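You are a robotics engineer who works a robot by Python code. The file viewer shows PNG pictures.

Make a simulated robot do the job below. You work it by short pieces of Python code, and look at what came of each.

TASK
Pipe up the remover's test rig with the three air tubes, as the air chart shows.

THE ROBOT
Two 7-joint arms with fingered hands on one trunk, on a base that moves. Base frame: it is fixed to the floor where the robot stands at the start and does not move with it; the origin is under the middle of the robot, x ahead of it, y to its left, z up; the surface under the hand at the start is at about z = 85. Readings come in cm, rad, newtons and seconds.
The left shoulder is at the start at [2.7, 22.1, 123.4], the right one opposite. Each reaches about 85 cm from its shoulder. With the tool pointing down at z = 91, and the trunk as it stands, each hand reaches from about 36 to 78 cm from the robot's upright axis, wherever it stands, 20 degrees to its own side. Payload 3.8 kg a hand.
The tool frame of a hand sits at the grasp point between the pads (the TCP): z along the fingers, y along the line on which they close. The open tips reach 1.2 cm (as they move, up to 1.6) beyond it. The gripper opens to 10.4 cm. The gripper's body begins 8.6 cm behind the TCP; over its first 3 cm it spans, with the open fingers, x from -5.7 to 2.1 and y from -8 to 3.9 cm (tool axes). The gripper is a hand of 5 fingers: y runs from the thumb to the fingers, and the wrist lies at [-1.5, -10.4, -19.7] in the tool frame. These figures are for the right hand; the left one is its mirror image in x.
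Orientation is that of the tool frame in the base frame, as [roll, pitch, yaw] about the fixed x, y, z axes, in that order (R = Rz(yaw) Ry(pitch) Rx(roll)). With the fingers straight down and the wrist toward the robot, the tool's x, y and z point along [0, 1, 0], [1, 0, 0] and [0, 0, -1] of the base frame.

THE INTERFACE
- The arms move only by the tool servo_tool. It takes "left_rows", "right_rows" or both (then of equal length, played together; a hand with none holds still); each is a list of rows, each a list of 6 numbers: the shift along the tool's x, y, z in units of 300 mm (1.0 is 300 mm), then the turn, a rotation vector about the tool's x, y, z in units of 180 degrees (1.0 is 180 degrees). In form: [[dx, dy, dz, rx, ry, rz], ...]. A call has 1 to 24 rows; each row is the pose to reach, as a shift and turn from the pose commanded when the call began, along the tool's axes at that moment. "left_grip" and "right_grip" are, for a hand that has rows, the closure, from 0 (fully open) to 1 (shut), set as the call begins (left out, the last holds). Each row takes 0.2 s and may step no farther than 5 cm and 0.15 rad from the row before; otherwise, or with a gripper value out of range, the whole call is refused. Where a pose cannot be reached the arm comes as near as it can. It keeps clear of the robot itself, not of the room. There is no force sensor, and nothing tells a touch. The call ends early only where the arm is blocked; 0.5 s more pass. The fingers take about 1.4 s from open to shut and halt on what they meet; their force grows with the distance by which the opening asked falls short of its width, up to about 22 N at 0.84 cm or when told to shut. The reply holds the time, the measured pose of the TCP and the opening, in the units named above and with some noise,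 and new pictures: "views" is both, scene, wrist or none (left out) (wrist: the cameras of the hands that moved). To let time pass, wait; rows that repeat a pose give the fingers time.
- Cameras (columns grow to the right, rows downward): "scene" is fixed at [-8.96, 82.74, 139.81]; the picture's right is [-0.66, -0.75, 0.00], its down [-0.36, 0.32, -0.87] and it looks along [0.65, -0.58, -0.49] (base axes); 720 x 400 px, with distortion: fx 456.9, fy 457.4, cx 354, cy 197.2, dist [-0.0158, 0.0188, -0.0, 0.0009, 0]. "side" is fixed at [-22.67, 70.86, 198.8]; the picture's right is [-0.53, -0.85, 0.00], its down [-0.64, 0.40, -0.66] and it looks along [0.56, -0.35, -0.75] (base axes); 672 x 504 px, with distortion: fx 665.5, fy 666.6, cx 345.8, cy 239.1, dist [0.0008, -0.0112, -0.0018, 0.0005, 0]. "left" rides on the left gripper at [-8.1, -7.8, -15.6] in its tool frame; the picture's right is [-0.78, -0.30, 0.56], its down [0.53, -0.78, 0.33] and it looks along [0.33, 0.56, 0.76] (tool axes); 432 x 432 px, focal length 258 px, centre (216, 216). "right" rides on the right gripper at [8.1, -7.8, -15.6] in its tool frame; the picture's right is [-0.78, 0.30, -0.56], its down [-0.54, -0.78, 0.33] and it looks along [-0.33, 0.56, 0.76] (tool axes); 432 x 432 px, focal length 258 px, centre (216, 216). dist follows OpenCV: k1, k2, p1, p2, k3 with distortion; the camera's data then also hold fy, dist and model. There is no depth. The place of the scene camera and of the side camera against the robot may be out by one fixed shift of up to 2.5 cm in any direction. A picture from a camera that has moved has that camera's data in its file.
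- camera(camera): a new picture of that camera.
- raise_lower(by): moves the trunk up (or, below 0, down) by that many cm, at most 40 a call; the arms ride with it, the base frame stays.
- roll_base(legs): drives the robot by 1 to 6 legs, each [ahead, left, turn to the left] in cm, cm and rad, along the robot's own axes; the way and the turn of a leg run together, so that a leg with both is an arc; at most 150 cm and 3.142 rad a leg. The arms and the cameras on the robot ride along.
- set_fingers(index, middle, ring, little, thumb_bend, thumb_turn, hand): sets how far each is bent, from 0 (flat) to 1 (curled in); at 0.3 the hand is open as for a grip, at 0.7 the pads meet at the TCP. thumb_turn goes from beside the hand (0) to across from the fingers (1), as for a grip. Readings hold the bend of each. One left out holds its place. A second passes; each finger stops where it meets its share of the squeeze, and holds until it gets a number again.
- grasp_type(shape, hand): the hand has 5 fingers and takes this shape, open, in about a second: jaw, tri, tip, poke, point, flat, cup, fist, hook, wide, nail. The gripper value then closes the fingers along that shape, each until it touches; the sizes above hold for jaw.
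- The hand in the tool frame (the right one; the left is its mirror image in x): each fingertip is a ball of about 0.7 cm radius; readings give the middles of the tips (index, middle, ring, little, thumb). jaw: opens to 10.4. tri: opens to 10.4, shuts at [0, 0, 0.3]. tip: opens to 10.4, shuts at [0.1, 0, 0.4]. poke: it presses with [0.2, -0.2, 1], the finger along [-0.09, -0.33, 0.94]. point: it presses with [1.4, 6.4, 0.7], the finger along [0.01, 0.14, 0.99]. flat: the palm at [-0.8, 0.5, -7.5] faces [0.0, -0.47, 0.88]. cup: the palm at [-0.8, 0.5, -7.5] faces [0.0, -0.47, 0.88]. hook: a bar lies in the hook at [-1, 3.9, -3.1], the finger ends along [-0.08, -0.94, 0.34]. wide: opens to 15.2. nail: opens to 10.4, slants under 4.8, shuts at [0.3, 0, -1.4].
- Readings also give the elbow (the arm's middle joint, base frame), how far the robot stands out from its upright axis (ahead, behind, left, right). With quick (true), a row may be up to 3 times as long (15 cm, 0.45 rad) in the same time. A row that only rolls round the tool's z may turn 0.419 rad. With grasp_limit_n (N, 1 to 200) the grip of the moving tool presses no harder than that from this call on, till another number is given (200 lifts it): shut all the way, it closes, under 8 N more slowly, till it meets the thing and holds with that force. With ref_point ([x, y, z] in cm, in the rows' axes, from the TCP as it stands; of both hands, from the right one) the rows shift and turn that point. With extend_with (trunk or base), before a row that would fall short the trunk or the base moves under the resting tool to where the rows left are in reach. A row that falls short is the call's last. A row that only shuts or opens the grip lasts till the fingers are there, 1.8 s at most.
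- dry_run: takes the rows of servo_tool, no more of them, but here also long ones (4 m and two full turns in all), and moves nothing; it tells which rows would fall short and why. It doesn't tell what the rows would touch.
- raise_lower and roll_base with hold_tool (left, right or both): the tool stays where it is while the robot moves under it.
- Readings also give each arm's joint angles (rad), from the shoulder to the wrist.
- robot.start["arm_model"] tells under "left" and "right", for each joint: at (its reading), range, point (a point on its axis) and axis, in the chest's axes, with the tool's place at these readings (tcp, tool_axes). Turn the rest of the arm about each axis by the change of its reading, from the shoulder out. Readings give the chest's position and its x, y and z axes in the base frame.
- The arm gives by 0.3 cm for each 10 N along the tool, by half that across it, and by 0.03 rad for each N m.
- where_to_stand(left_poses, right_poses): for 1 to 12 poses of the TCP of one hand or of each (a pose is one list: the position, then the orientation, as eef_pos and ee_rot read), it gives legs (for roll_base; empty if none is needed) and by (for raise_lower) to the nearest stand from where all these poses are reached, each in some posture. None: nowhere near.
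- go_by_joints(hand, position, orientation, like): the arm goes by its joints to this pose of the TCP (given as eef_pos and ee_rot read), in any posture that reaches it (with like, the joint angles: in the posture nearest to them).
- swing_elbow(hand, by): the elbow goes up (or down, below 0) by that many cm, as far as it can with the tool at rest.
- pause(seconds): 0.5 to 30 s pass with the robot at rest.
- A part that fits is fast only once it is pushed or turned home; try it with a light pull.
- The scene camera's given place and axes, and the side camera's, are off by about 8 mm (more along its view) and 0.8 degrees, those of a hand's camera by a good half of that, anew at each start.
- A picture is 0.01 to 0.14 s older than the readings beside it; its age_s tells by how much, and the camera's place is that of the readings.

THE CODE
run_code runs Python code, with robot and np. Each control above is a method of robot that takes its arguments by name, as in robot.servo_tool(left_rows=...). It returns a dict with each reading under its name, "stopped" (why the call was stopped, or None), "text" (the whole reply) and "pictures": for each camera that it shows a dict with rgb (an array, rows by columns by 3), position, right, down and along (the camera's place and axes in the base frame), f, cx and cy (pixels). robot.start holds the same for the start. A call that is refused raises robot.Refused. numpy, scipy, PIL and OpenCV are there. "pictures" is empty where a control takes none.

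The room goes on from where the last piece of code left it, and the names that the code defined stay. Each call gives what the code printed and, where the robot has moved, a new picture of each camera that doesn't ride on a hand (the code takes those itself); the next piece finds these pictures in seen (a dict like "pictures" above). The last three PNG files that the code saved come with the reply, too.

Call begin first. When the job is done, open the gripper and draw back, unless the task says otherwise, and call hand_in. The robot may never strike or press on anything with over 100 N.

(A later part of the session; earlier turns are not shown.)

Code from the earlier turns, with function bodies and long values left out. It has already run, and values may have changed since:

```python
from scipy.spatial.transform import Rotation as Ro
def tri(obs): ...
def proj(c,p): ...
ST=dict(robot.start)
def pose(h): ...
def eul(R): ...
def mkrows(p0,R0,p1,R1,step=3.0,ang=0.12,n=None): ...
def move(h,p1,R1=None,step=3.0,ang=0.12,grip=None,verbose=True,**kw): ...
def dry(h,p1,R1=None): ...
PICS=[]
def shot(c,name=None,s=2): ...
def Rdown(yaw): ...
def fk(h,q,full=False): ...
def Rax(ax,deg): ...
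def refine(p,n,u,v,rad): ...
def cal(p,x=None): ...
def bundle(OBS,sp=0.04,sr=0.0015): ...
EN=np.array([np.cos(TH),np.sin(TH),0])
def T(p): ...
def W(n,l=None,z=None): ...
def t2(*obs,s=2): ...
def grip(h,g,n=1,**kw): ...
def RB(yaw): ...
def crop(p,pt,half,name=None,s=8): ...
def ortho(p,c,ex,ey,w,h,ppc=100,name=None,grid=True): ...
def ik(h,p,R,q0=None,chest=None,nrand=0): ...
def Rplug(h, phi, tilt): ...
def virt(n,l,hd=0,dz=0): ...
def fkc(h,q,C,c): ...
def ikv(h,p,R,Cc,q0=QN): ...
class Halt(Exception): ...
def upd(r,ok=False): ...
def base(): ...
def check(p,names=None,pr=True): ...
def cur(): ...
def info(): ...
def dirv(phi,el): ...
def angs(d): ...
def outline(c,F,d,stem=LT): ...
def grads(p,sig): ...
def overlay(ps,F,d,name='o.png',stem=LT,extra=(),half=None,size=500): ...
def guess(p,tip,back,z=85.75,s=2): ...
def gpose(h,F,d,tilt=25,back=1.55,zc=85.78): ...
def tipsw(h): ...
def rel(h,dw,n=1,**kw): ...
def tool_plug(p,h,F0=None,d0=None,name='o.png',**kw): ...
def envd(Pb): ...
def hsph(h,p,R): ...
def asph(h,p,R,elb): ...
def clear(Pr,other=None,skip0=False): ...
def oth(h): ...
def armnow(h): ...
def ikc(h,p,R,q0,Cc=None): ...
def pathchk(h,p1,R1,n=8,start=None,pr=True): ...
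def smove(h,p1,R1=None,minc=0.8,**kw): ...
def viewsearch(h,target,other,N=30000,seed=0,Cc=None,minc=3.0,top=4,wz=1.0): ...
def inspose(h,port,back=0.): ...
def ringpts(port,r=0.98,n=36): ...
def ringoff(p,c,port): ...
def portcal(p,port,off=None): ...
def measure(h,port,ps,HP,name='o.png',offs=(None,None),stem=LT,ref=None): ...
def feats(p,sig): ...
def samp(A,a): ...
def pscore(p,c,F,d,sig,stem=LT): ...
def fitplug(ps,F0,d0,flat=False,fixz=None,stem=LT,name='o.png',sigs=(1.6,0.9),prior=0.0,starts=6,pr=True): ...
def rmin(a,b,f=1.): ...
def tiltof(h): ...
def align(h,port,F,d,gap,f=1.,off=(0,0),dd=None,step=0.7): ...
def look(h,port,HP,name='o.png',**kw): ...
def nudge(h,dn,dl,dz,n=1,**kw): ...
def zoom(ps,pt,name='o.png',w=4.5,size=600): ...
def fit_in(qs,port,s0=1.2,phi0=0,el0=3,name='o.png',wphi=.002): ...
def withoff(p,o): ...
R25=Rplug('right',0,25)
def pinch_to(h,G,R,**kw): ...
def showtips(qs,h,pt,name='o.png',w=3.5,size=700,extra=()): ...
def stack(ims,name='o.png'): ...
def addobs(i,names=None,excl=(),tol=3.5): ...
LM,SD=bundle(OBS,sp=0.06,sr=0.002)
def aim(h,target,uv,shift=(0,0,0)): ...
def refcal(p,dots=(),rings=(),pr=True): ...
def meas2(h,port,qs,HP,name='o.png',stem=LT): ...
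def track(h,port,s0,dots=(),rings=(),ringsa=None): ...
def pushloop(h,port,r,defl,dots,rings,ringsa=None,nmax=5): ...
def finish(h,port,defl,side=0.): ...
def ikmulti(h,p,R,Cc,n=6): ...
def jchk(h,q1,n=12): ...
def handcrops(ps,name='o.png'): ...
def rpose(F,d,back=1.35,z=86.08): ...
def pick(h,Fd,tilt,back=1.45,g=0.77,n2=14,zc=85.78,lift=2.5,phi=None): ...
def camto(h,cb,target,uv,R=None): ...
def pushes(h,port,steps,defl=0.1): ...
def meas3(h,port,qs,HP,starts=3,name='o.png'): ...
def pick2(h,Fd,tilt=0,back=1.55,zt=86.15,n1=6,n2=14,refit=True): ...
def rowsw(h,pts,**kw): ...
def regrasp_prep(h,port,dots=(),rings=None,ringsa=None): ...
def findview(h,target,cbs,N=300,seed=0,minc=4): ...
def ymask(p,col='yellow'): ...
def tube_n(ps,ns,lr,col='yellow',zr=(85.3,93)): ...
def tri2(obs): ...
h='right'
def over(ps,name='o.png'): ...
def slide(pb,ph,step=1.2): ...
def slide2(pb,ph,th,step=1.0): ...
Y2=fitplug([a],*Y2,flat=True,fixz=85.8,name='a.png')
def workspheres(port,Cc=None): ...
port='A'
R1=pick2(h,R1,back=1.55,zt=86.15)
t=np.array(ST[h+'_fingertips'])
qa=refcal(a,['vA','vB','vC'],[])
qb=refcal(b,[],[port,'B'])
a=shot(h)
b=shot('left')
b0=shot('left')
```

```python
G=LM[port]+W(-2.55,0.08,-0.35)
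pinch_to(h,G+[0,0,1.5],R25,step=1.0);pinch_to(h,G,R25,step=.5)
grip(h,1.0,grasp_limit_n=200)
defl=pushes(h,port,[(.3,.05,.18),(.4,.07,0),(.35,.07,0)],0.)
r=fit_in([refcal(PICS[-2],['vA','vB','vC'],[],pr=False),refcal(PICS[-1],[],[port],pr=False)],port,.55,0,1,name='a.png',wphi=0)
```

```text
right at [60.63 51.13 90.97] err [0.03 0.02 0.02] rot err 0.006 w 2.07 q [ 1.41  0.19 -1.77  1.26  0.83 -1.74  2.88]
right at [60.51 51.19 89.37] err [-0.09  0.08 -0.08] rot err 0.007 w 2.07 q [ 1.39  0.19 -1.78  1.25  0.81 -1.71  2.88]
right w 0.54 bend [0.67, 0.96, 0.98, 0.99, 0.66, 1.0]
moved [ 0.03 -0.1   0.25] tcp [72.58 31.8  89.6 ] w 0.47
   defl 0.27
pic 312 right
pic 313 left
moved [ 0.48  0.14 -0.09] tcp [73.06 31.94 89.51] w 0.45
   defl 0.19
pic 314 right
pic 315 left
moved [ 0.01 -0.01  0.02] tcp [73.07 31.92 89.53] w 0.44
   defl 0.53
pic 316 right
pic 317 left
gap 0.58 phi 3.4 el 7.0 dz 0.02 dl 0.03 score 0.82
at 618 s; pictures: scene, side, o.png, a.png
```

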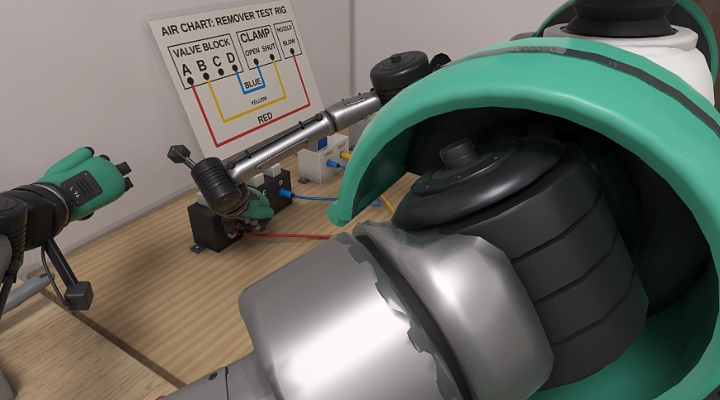

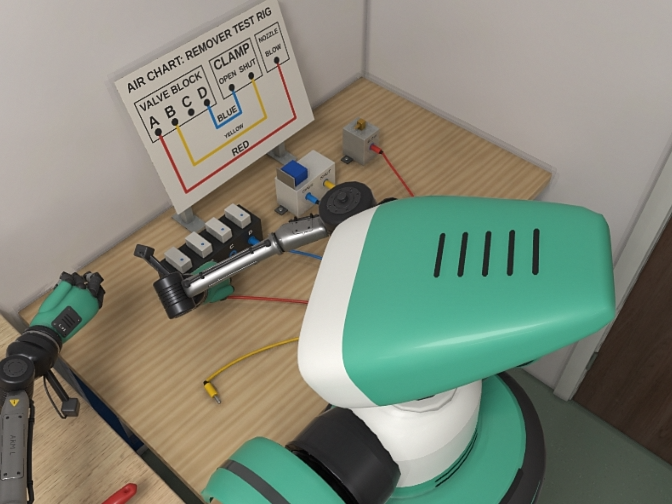

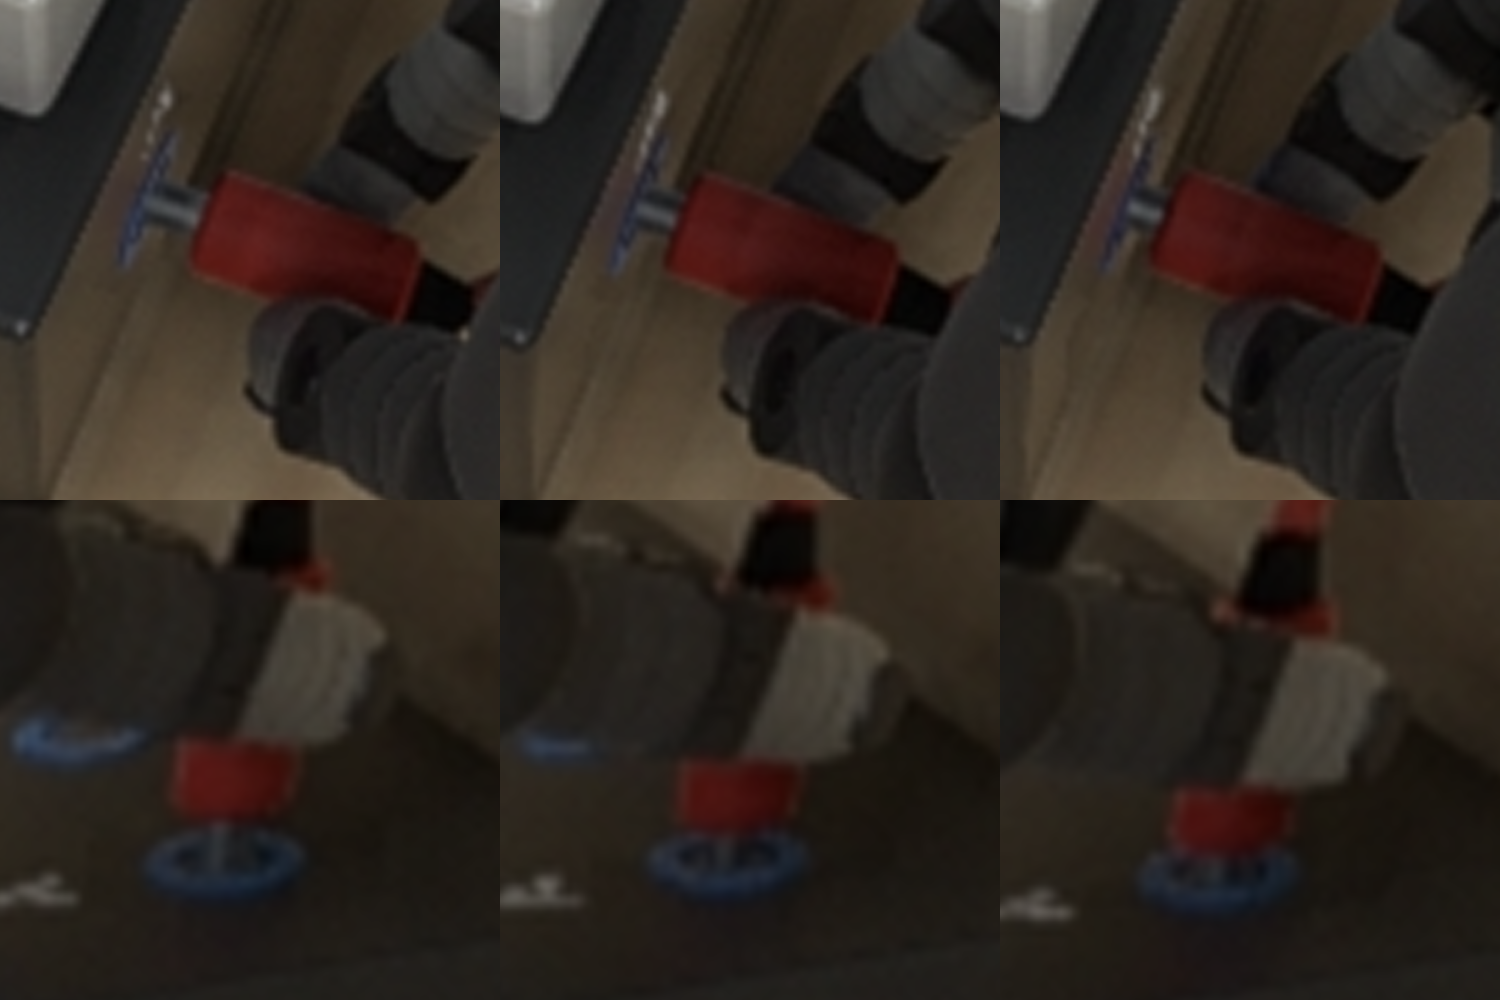

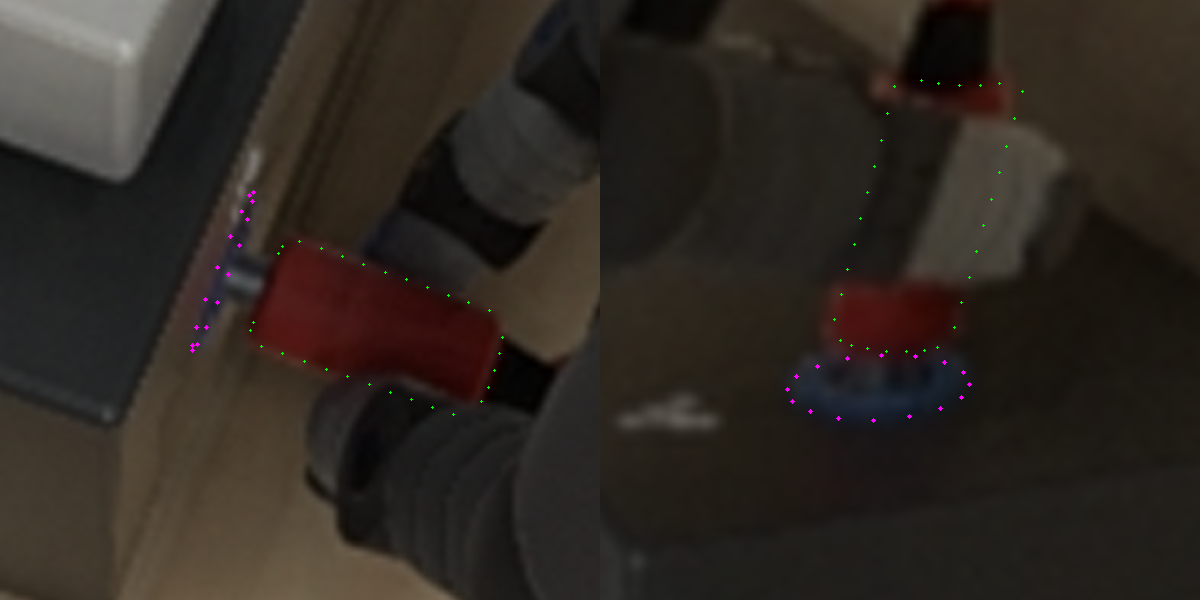

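```python
defl=pushes(h,port,[(.3,.07,.1),(.28,.05,0)],defl)
```

```text
moved [ 0.13  0.17 -0.06] tcp [73.2  32.09 89.47] w 0.44
   defl 0.70
pic 318 right
pic 319 left
moved [ 0.46 -0.08  0.04] tcp [73.66 32.01 89.51] w 0.44
   defl 0.52
pic 320 right
pic 321 left
at 620 s; pictures: scene, side, o.png
```

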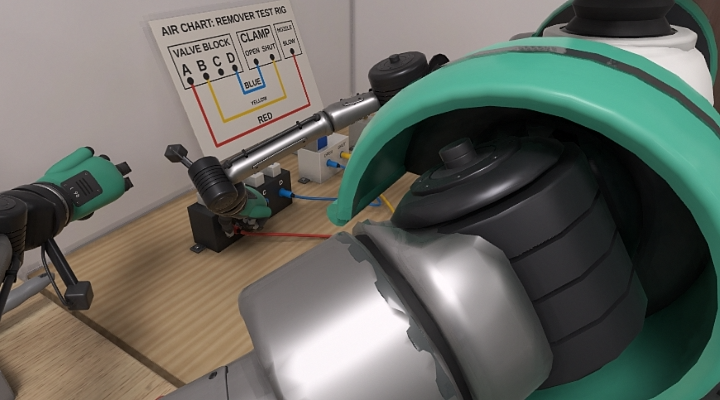

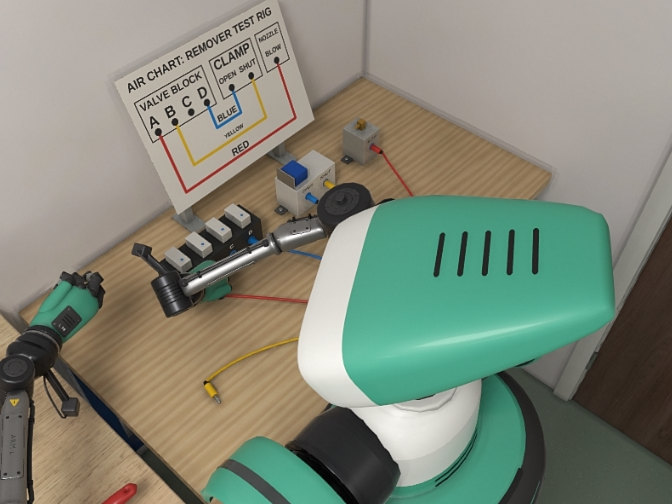

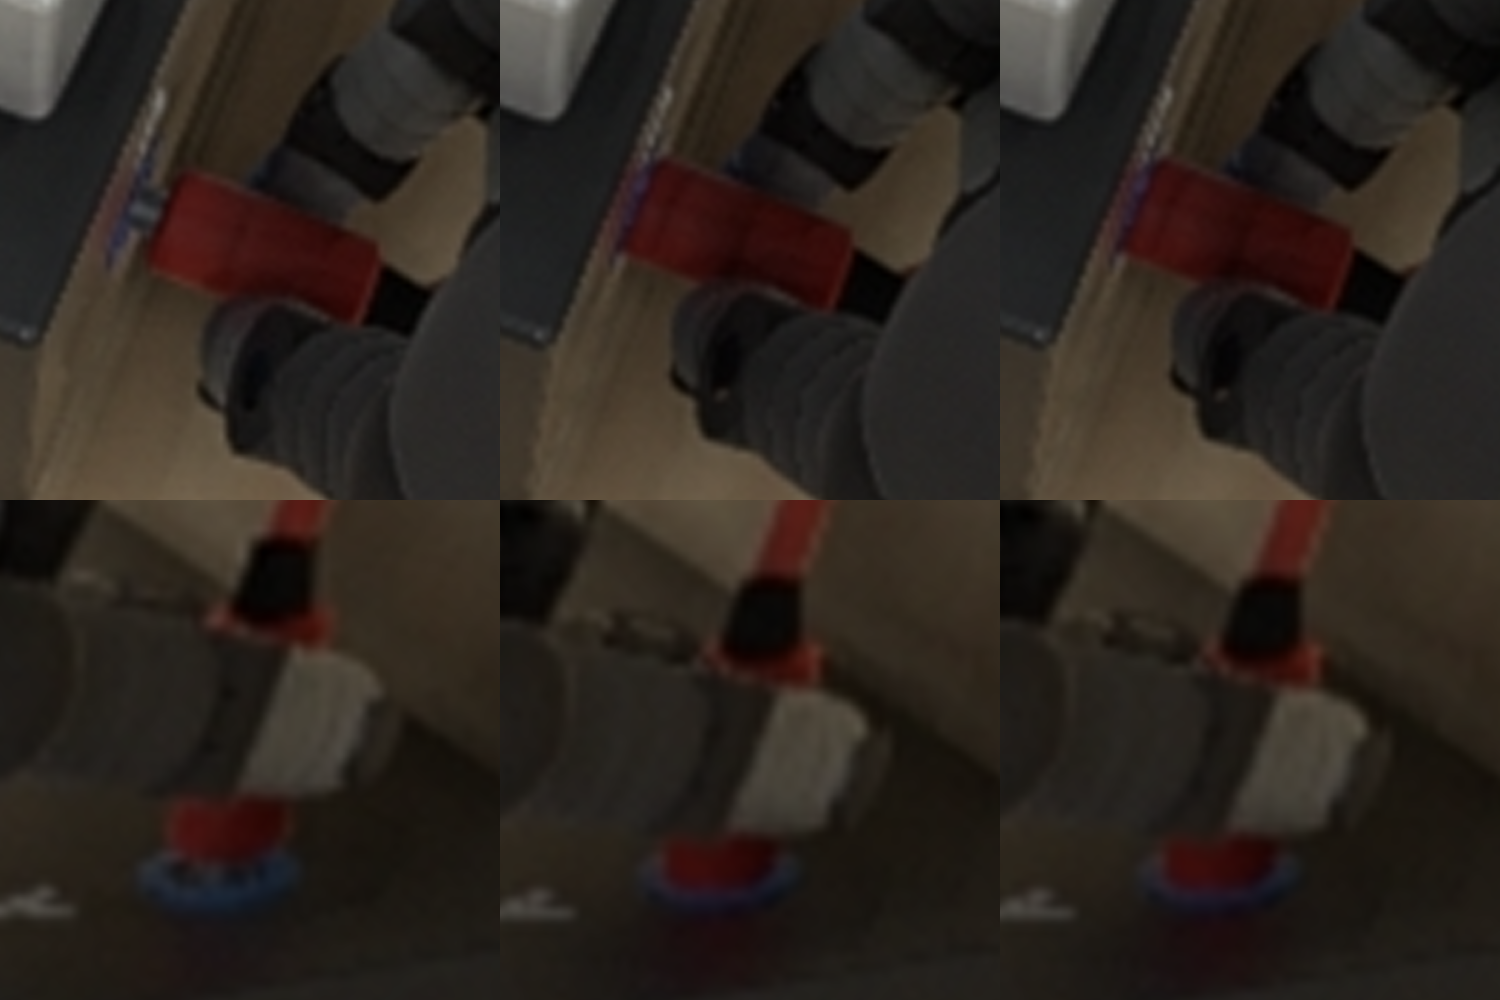

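```python
nudge(h,0.18,0.02,0,n=2)
a,b=finish(h,port,0.68,-0.15)
```

```text
moved [ 0.02  0.01 -0.01] tcp [73.68 32.02 89.5 ] w 0.44
moved [-0.23  0.    0.09] tcp [73.46 32.03 89.59] w 0.44
right w 0.57 bend [0.64, 1.0, 1.0, 1.0, 0.67, 1.0]
moved [-0.03 -0.1  -0.2 ] tcp [73.43 31.9  89.42] w 0.77
pic 322 right
right w 2.3 bend [0.59, 0.94, 0.95, 0.96, 0.6, 1.0]
moved [-1.8  -0.01  3.06] tcp [71.52 32.07 92.69] w 2.3
pic 323 right
pic 324 left
at 626 s; pictures: scene, side, o.png
```

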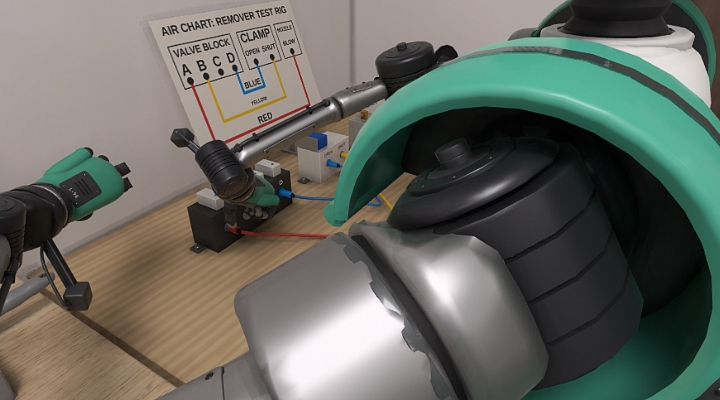

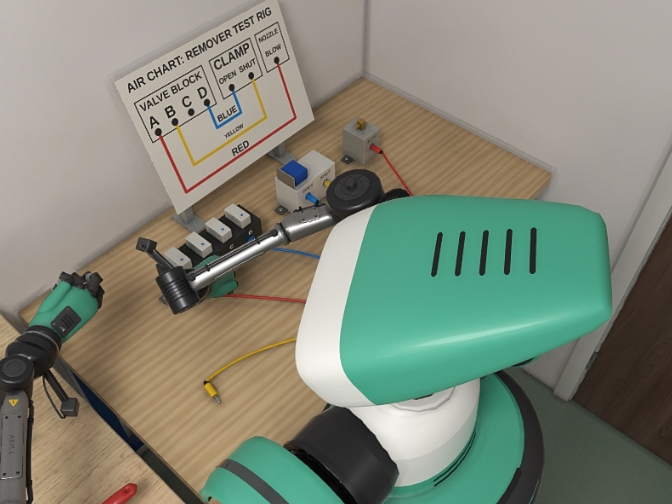

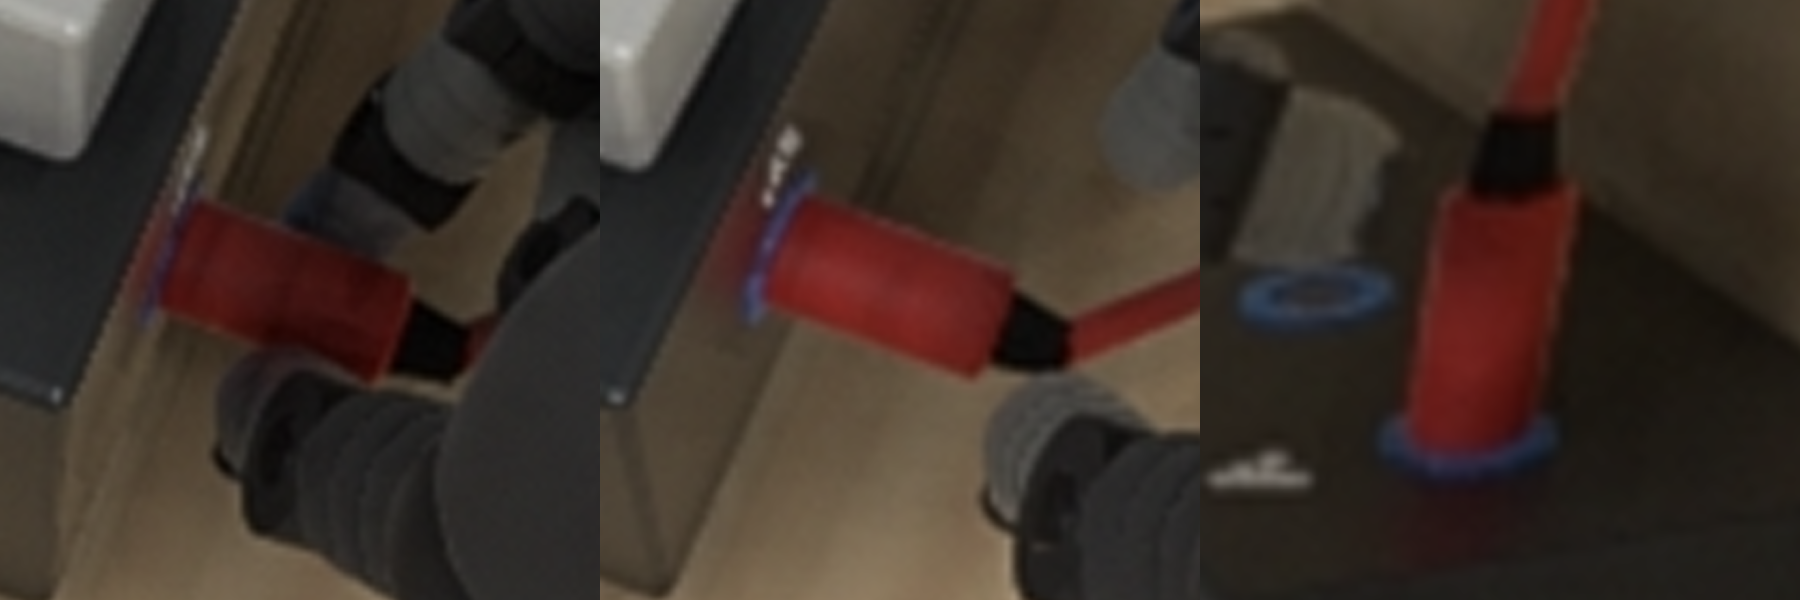

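```python
COL='yellow'
nudge(h,-3,0,4,n=3)
upd(robot.grasp_type(shape='tri',hand=h));grip(h,0.77,grasp_limit_n=200)
smove(h,W(62,34,97),Rplug(h,60,0),step=2.5)
a=shot(h,'a.png')
pg,Rg=gpose(h,*Y2,tilt=0,back=1.5,zc=85.85)
pathchk(h,pg+[0,0,5],Rg)
pathchk(h,pg,Rg)
```

```text
moved [-3.11  0.1   3.99] tcp [68.41 32.17 96.68] w 2.3
right w 2.32 bend [0.61, 0.61, 0.95, 0.96, 0.61, 1.0]
path right clear 6.7 valve:0 @2 ik 0.00 q [ 1.67  0.5  -1.85  1.93  0.93 -1.6   2.04] elbow [ 45.22   6.83 125.06]
right at [49.61 50.09 97.11] err [-0.22 -0.08  0.11] rot err 0.010 w 2.32 q [ 1.68  0.49 -1.85  1.94  0.94 -1.6   2.03]
   tcp [61.77 33.98 97.11] elbow [ 45.34   7.02 125.12]
pic 325 right
path right clear 5.6 table:0 @7 ik 0.00 q [ 1.65  0.52 -2.    1.8   1.61 -0.52 -0.18] elbow [ 44.81   5.93 124.11]
path right clear 1.2 table:0 @7 ik 0.00 q [ 1.73  0.38 -2.26  1.71  1.78 -0.28 -0.25] elbow [ 46.18   9.59 125.76]
at 633 s; pictures: scene, side, a.png
```

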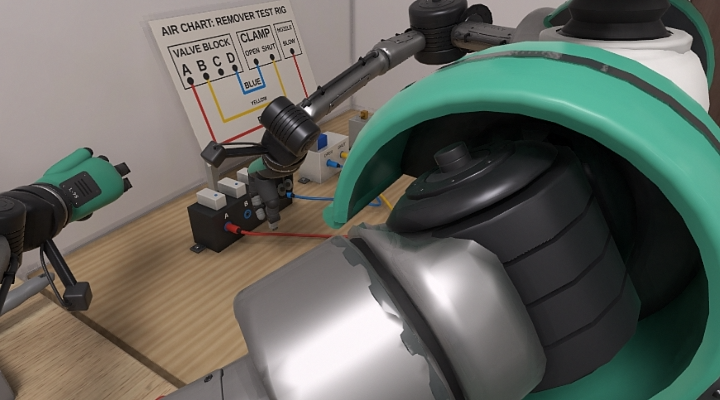

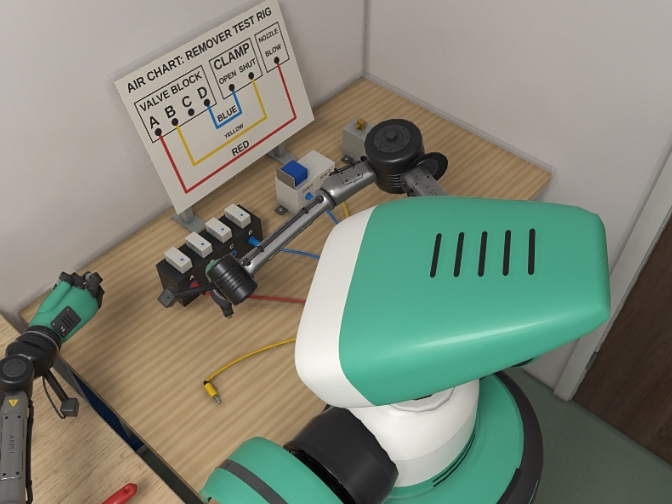

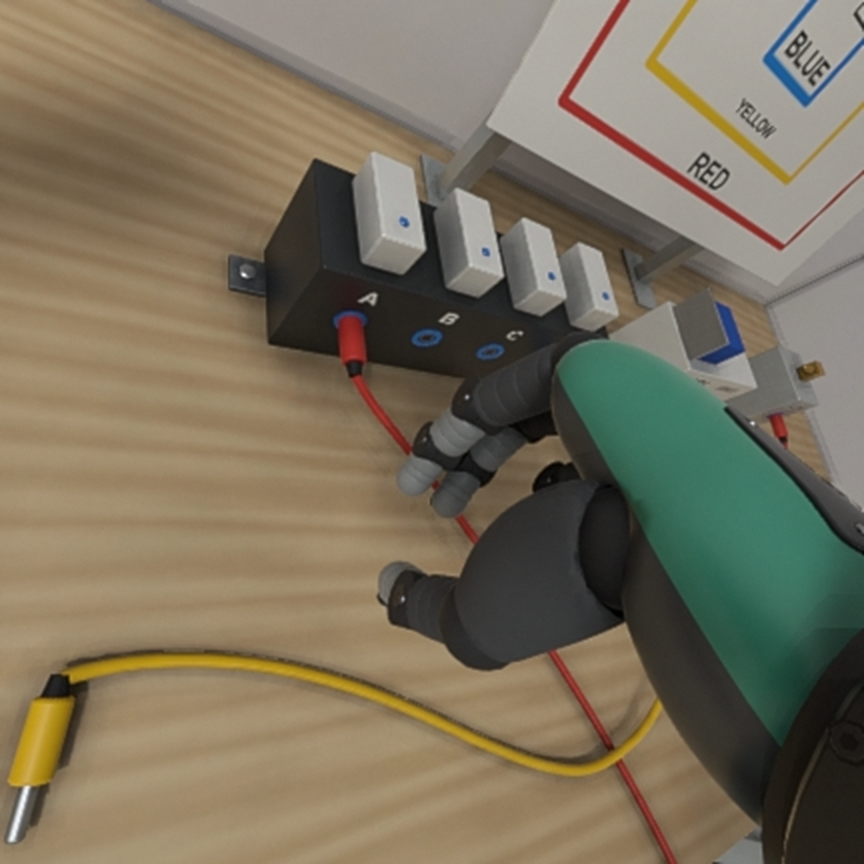

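```python
smove(h,pg+[0,0,5],Rg,step=2.5)
Y2=pick2(h,Y2,back=1.5,zt=86.2,n1=6,n2=8)
move(h,W(59.5,39,86.6),Rplug(h,88,0),step=1.2,ang=.13)
a1=shot(h)
move(h,W(63,33,86.6),Rplug(h,5,0),step=1.2,ang=.13)
a0=shot(h)
grip(h,0.72,grasp_limit_n=200)
nudge(h,0,0,2.5,n=2)
a=shot(h,'b.png');handcrops([a1,a0,a],'a.png')
d0=dirv(3,0);Y2=fitplug([a],W(63,33,85.8)+1.5*d0,d0,flat=True,fixz=85.8,name='f.png')
```

```text
path right clear 5.6 table:0 @7 ik 0.00 q [ 1.65  0.52 -2.    1.8   1.61 -0.52 -0.18] elbow [ 44.81   5.93 124.11]
right at [41.85 58.86 91.22] err [0.17 0.2  0.05] rot err 0.001 w 2.32 q [ 1.74  0.48 -2.11  1.79  1.71 -0.44 -0.2 ]
   tcp [56.81 44.59 91.22] elbow [ 45.11   7.08 126.21]
path right clear 2.5 table:0 @7 ik 0.00 q [ 1.69  0.45 -2.13  1.75  1.68 -0.4  -0.21] elbow [ 45.42   7.66 124.9 ]
right at [41.67 58.59 88.49] err [-0.01 -0.07  0.09] rot err 0.003 w 2.32 q [ 1.69  0.46 -2.13  1.76  1.66 -0.4  -0.19]
   tcp [56.56 44.38 88.49] elbow [ 45.53   7.38 124.8 ]
pic 326 right
plug F [55.1  44.73 85.8 ] phi,el [171.54   0.  ] score 0.634
right at [41.55 58.61 86.27] err [-0.1  -0.11  0.07] rot err 0.005 w 2.32 q [ 1.62  0.44 -2.12  1.69  1.73 -0.4  -0.34]
moved [ 0.02 -0.04 -0.04] tcp [56.47 44.4  86.23] w 2.36
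pic 327 right
right w 0.9 bend [0.66, 0.65, 0.95, 0.96, 0.66, 1.0]
right w 0.74 bend [0.67, 0.67, 0.98, 1.0, 0.67, 1.0]
right w 0.7 bend [0.68, 0.67, 1.0, 1.0, 0.67, 1.0]
pic 328 right
[[0.94, 1.03, 0.39], [-0.93, 1.13, 0.47], [0.02, -1.43, 0.26]] sep 2.51 [56.55 44.23 86.29]
right at [45.98 54.43 86.31] err [-0.03  0.17 -0.29] rot err 0.011 w 0.69 q [ 1.32  0.5  -1.81  1.9   0.51 -1.33  1.71]
pic 329 right
right at [50.9  49.62 86.79] err [-0.17  0.12  0.19] rot err 0.012 w 0.64 q [ 1.15  0.2  -1.47  1.32  0.77 -2.01  2.54]
pic 330 right
right w 3.0 bend [0.59, 0.59, 0.96, 0.97, 0.58, 1.0]
moved [ 0.05 -0.18  2.44] tcp [62.93 32.97 89.25] w 3.01
pic 331 right
plug F [64.3  33.43 85.8 ] phi,el [7.99 0.  ] score 0.641
at 650 s; pictures: scene, side, b.png, a.png, f.png
```

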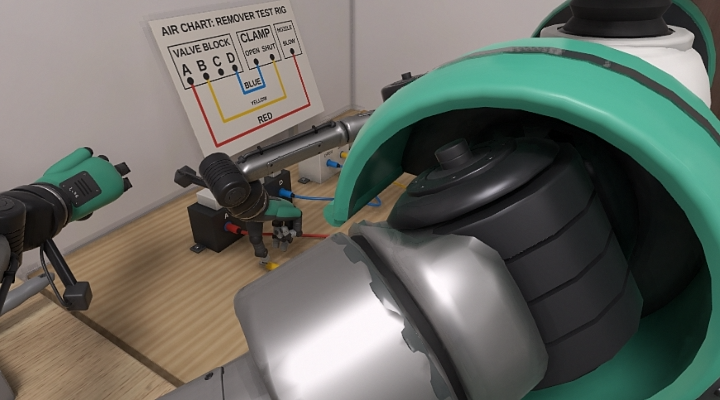

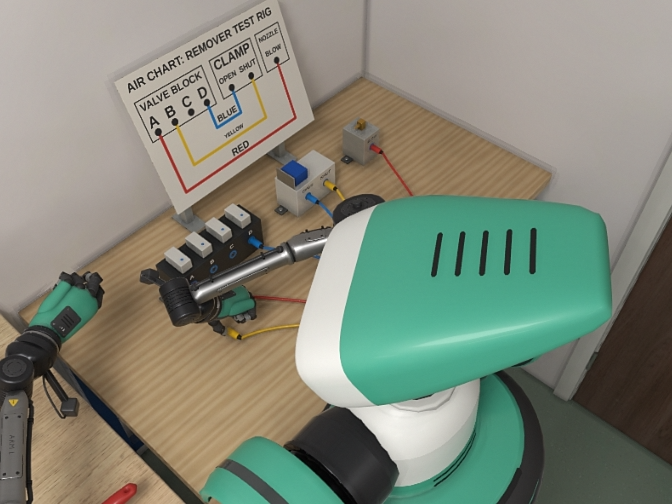

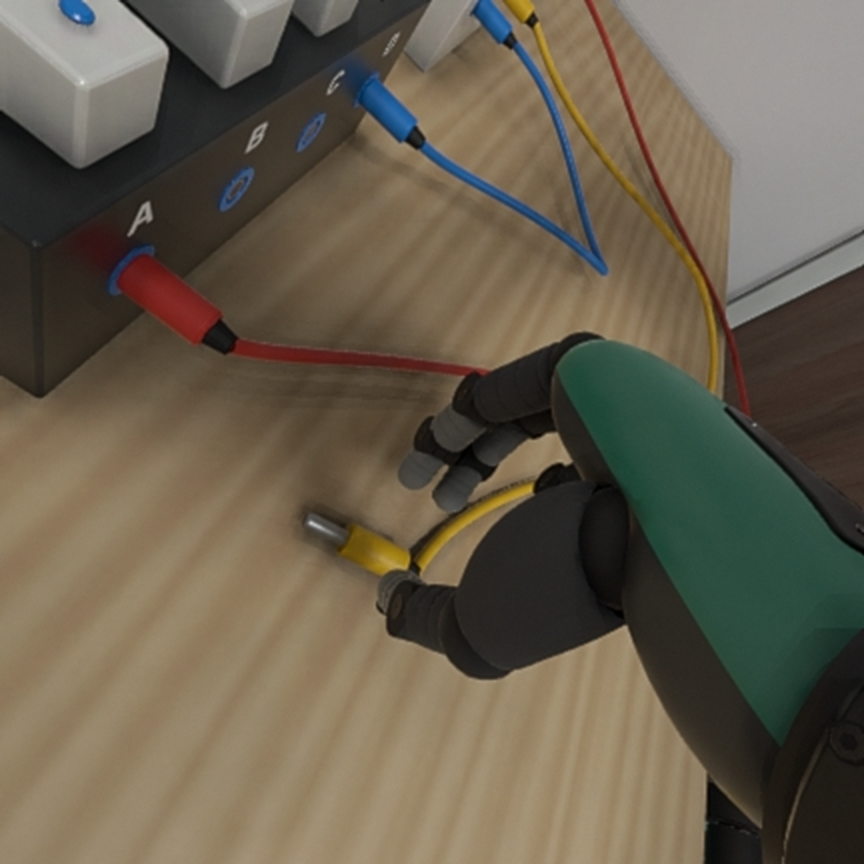

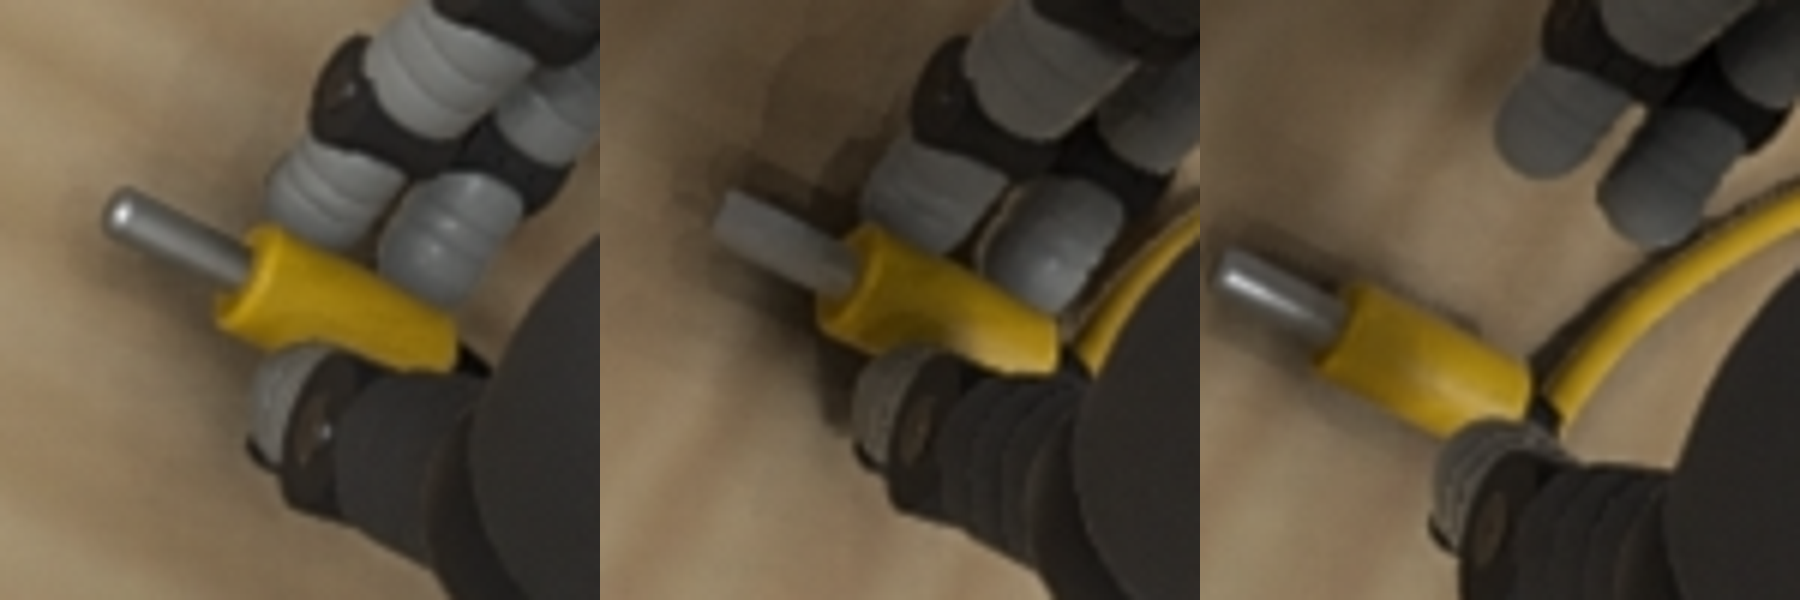

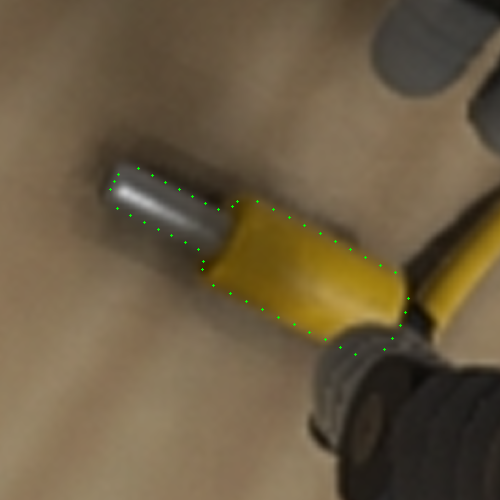

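```python
port='B';COL='yellow'
def via(h,wps,R1,step=1.4):
    p0,R0=pose(h);P_=np.vstack([p0]+list(wps));s=np.r_[0,np.cumsum(np.linalg.norm(np.diff(P_,axis=0),axis=1))]
    n=int(np.ceil(s[-1]/step));ts=np.r_[np.linspace(0,s[-1]-.4,n+1)[1:],s[-1]];rv=Ro.from_matrix(R0.T@R1).as_rotvec()
    rows=[list(np.r_[R0.T@(np.array([np.interp(t,s,P_[:,k]) for k in range(3)])-p0)/30,rv*min(1,t/s[-1]*1.3)/np.pi]) for t in ts]
    upd(robot.servo_tool(**{h+'_rows':rows}));print('via',len(rows),'tcp',T(pose(h)[0]),'w',ST[h+'_grip_width'])
pathchk(h,LM[port]+W(-2.4,0,.42),Rplug(h,0,0))
grip(h,0.77,grasp_limit_n=200)
Y2=pick2(h,Y2,back=1.55,zt=86.15)
p,R=pose(h)
via(h,[p+[0,0,3],W(65,31,92.4),W(69.3,27.2,92.4),LM[port]+W(-4.4,0,1.5),LM[port]+W(-4.2,-0.1,.5)],Rplug(h,0,-.5))
a=shot(h);b=shot('left')
t=np.array(ST[h+'_fingertips']);print('sep %.2f'%((t[0,1]+t[1,1])/2-t[4,1]))
qa=refcal(a,['vA','vB','vC','vD'],[]);qb=refcal(b,[],[port,'C'])
F,d,HP=meas3(h,port,[qa,qb],(np.array([1.5,-.1,.4]),np.array([1.,0.0,0.0])),starts=3)
```

```text
path right clear -0.2 valve:1 @8 ik 0.00 q [ 1.33  0.15 -1.54  0.88  0.88 -1.83  2.31] elbow [ 46.09  17.01 116.45]
right w 2.4 bend [0.62, 0.62, 0.95, 0.96, 0.61, 1.0]
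path right clear 2.2 table:0 @7 ik 0.00 q [ 1.25  0.23 -1.57  1.38  0.89 -1.98  2.57] elbow [ 45.07  14.51 114.01]
right at [50.79 49.7  88.31] err [ 0.    0.06 -0.04] rot err 0.005 w 2.41 q [ 1.24  0.22 -1.56  1.38  0.88 -1.99  2.57]
   tcp [62.79 33.27 88.31] elbow [ 45.02  14.49 113.86]
pic 332 right
plug F [64.21 33.42 85.8 ] phi,el [8.36 0.  ] score 0.641
right at [50.85 49.7  86.14] err [ 0.15  0.11 -0.01] rot err 0.002 w 2.41 q [ 1.21  0.21 -1.58  1.34  0.85 -1.94  2.56]
pic 333 right
right w 0.64 bend [0.66, 0.66, 0.96, 0.97, 0.67, 1.0]
right w 0.7 bend [0.66, 0.66, 0.99, 1.0, 0.68, 1.0]
right w 0.72 bend [0.67, 0.67, 1.0, 1.0, 0.68, 1.0]
pic 334 right
[[0.89, 0.96, 0.43], [-0.83, 1.07, 0.4], [0.03, -1.25, 0.28]] sep 2.27 [62.84 33.26 86.17]
via 13 tcp [71.02 26.2  89.91] w 0.72
pic 335 right
pic 336 left
sep 2.21
  refcal right ['vA', 'vB', 'vC', 'vD'] shift [-0.12 -0.01 -0.04] rot [-0.05  0.01 -0.01] res [ 0.05  0.02 -0.06 -0.03 -0.05 -0.03  0.06  0.07]
  refcal left ['B', 'C'] shift [-0.04  0.   -0.06] rot [0.04 0.1  0.02] res [-0.   -0.14  0.05  0.12]
plug F [72.26 26.29 89.37] phi,el [0.58 0.23] score 0.437
tip-port [-1.28 -0.18 -0.15] in tool [ 1.24 -0.09  0.52] [ 1.   -0.01 -0.02]
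at 658 s; pictures: scene, side, f.png, a.png, o.png
```

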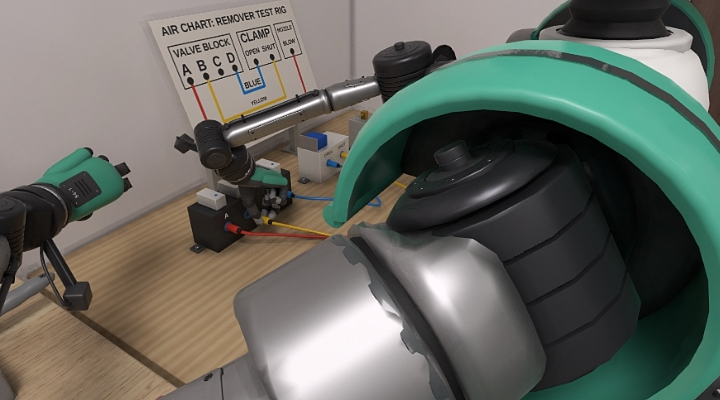

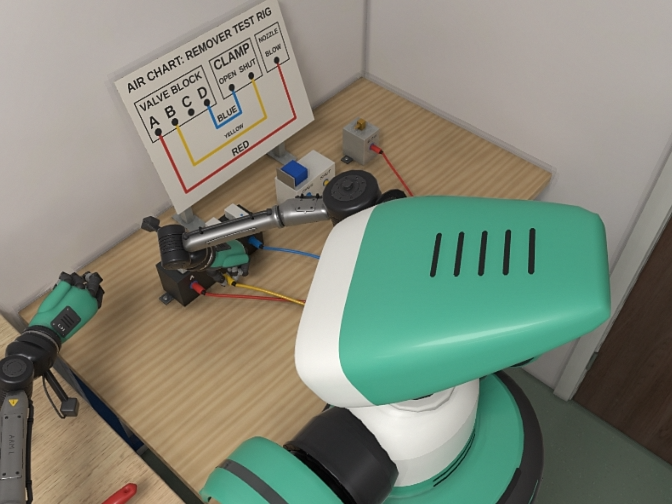

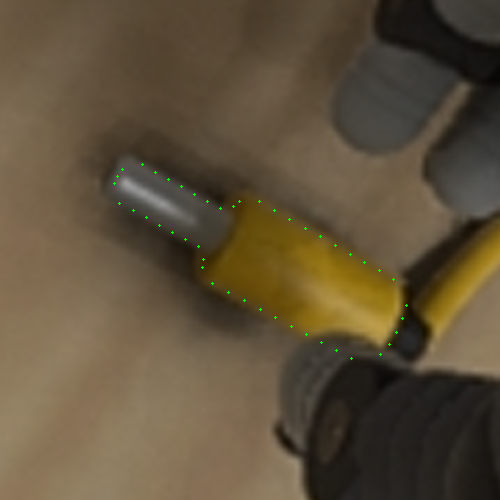

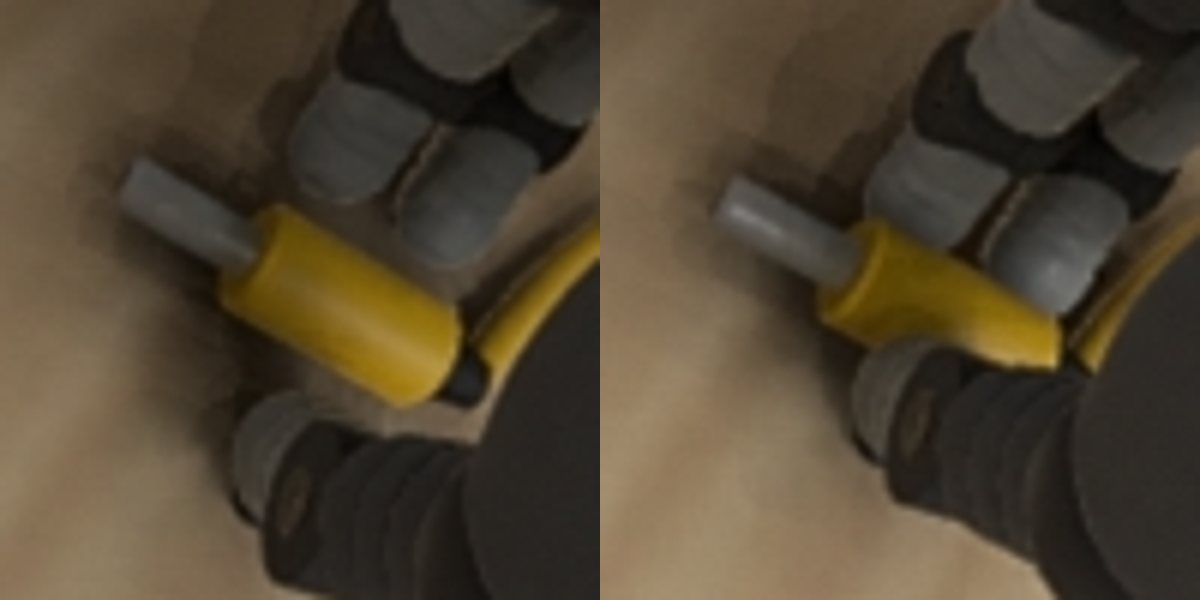

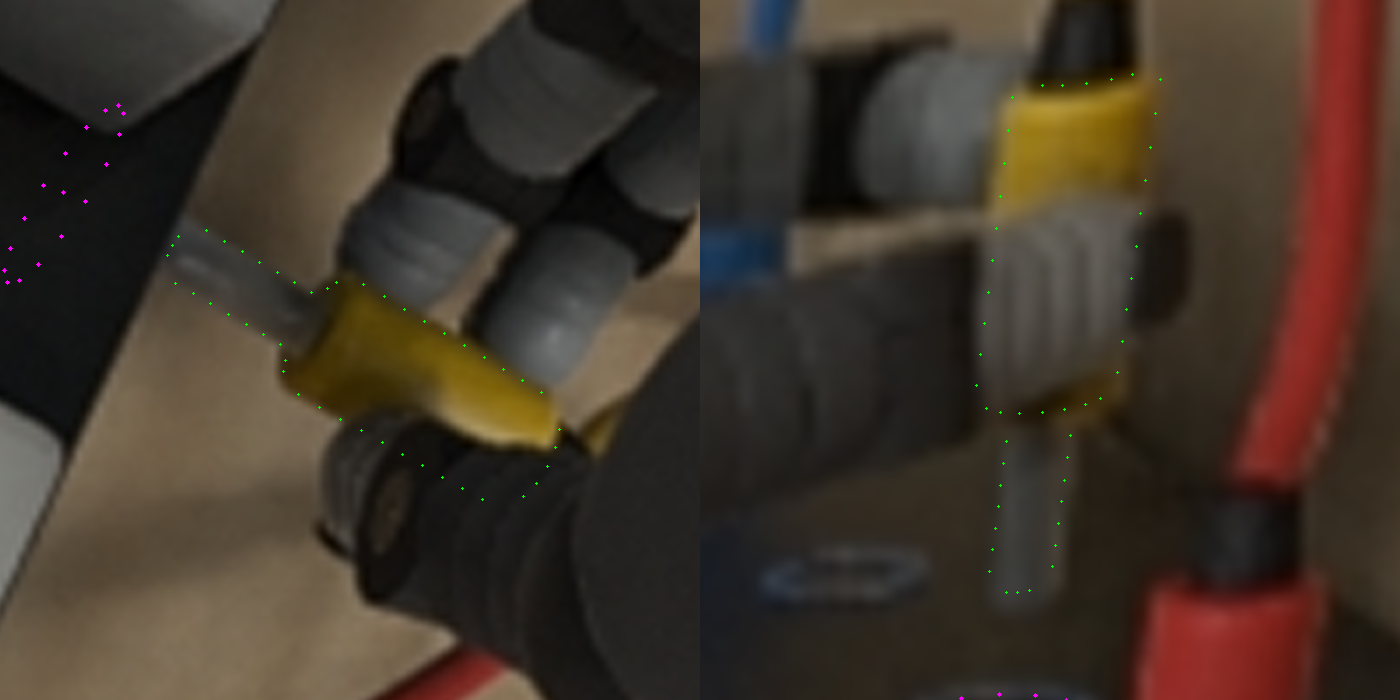

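```python
rowsw(h,[(.35,.14,.14),(.7,.14,.14)])
e=np.clip(np.array([26.38,90.07])-T(pose(h)[0])[1:],-.15,.15)*.6;print(e)
rowsw(h,[(.25,*e),(.5,*e),(.75,e[0]+.03,e[1]),(1.0,e[0]+.06,e[1]),(1.25,e[0]+.1,e[1])])
a=shot(h);b=shot('left')
zoom([a,b],LM[port]-1.5*EN,w=3.2,size=700);print(T(pose(h)[0]))
```

```text
moved [0.65 0.3  0.08] w 0.72
[-0.07  0.05]
moved [ 1.15 -0.15  0.21] w 0.66
pic 337 right
pic 338 left
[72.83 26.34 90.2 ]
at 660 s; pictures: scene, side, o.png
```

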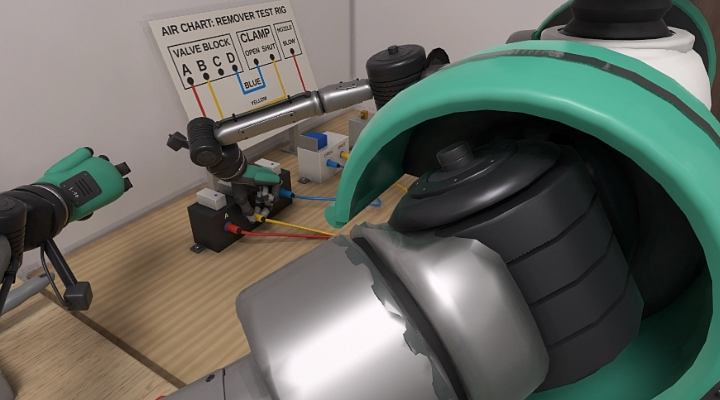

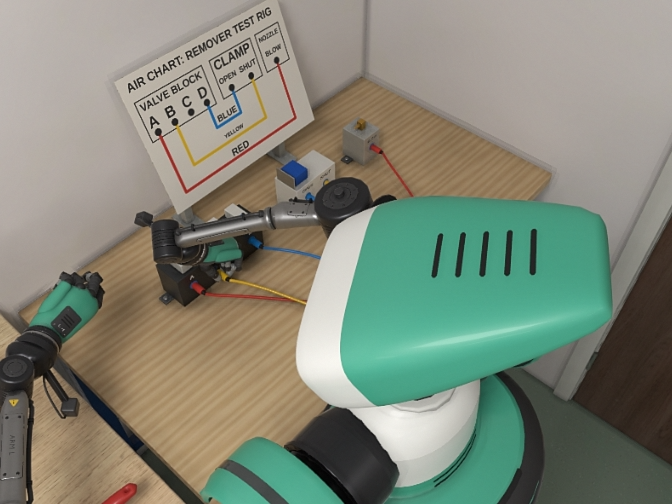

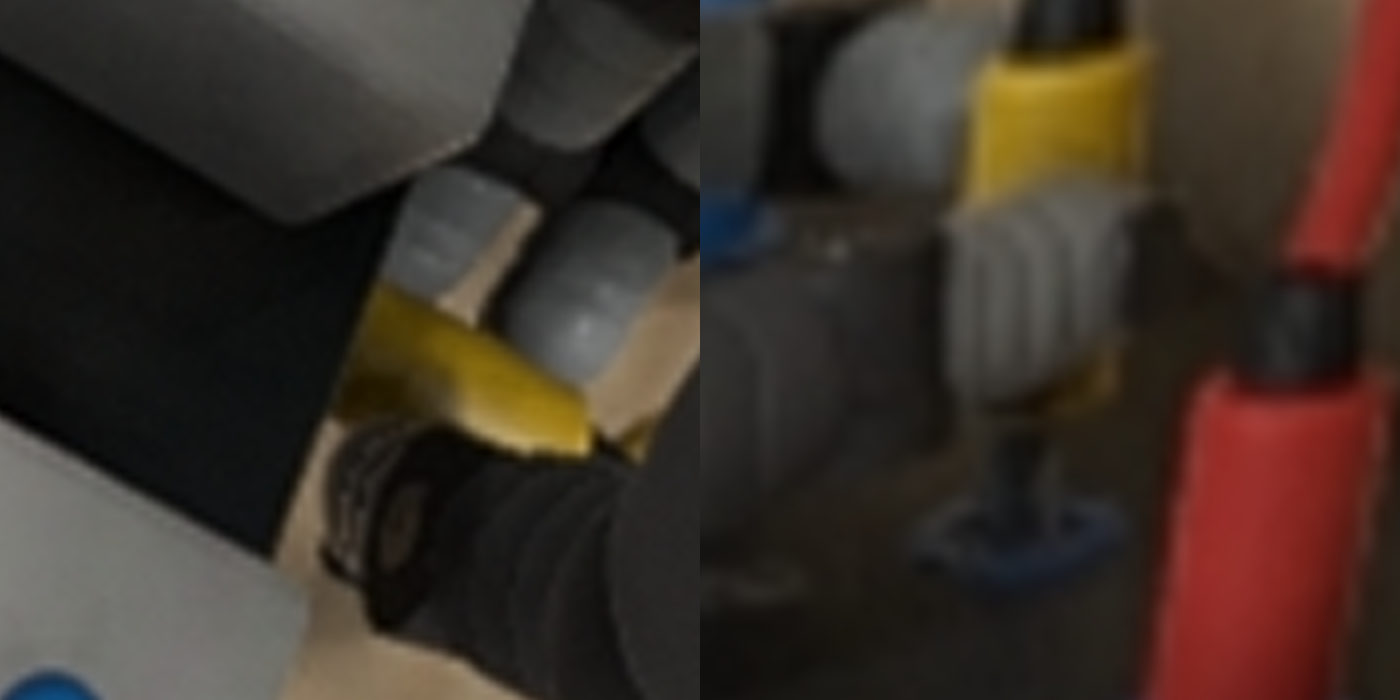

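```python
rowsw(h,[(.15,.04,-.06),(.3,.08,-.12)])
b0=shot('left');zoom([b0],LM[port]-1.5*EN,'a.png',w=3.2)
r=regrasp_prep(h,port,['vA','vB','vC','vD'],[port,'C'],[port])
```

```text
moved [ 0.43  0.12 -0.12] w 0.65
pic 339 left
right w 2.43 bend [0.61, 0.61, 0.97, 0.98, 0.6, 1.0]
moved [-0.82 -0.04  2.87] tcp [72.54 26.54 92.77] w 2.37
right at [60.57 45.5  92.78] err [-0.05 -0.03  0.05] rot err 0.003 w 2.37 q [ 1.5   0.39 -1.83  1.51  0.88 -1.74  2.92]
right w 2.37 bend [0.62, 0.93, 0.95, 0.96, 0.61, 1.0]
pic 340 right
pic 341 left
gap 0.88 phi 0.0 el 6.6 dz 0.03 dl 0.02 score 1.02
at 668 s; pictures: scene, side, a.png, o.png
```

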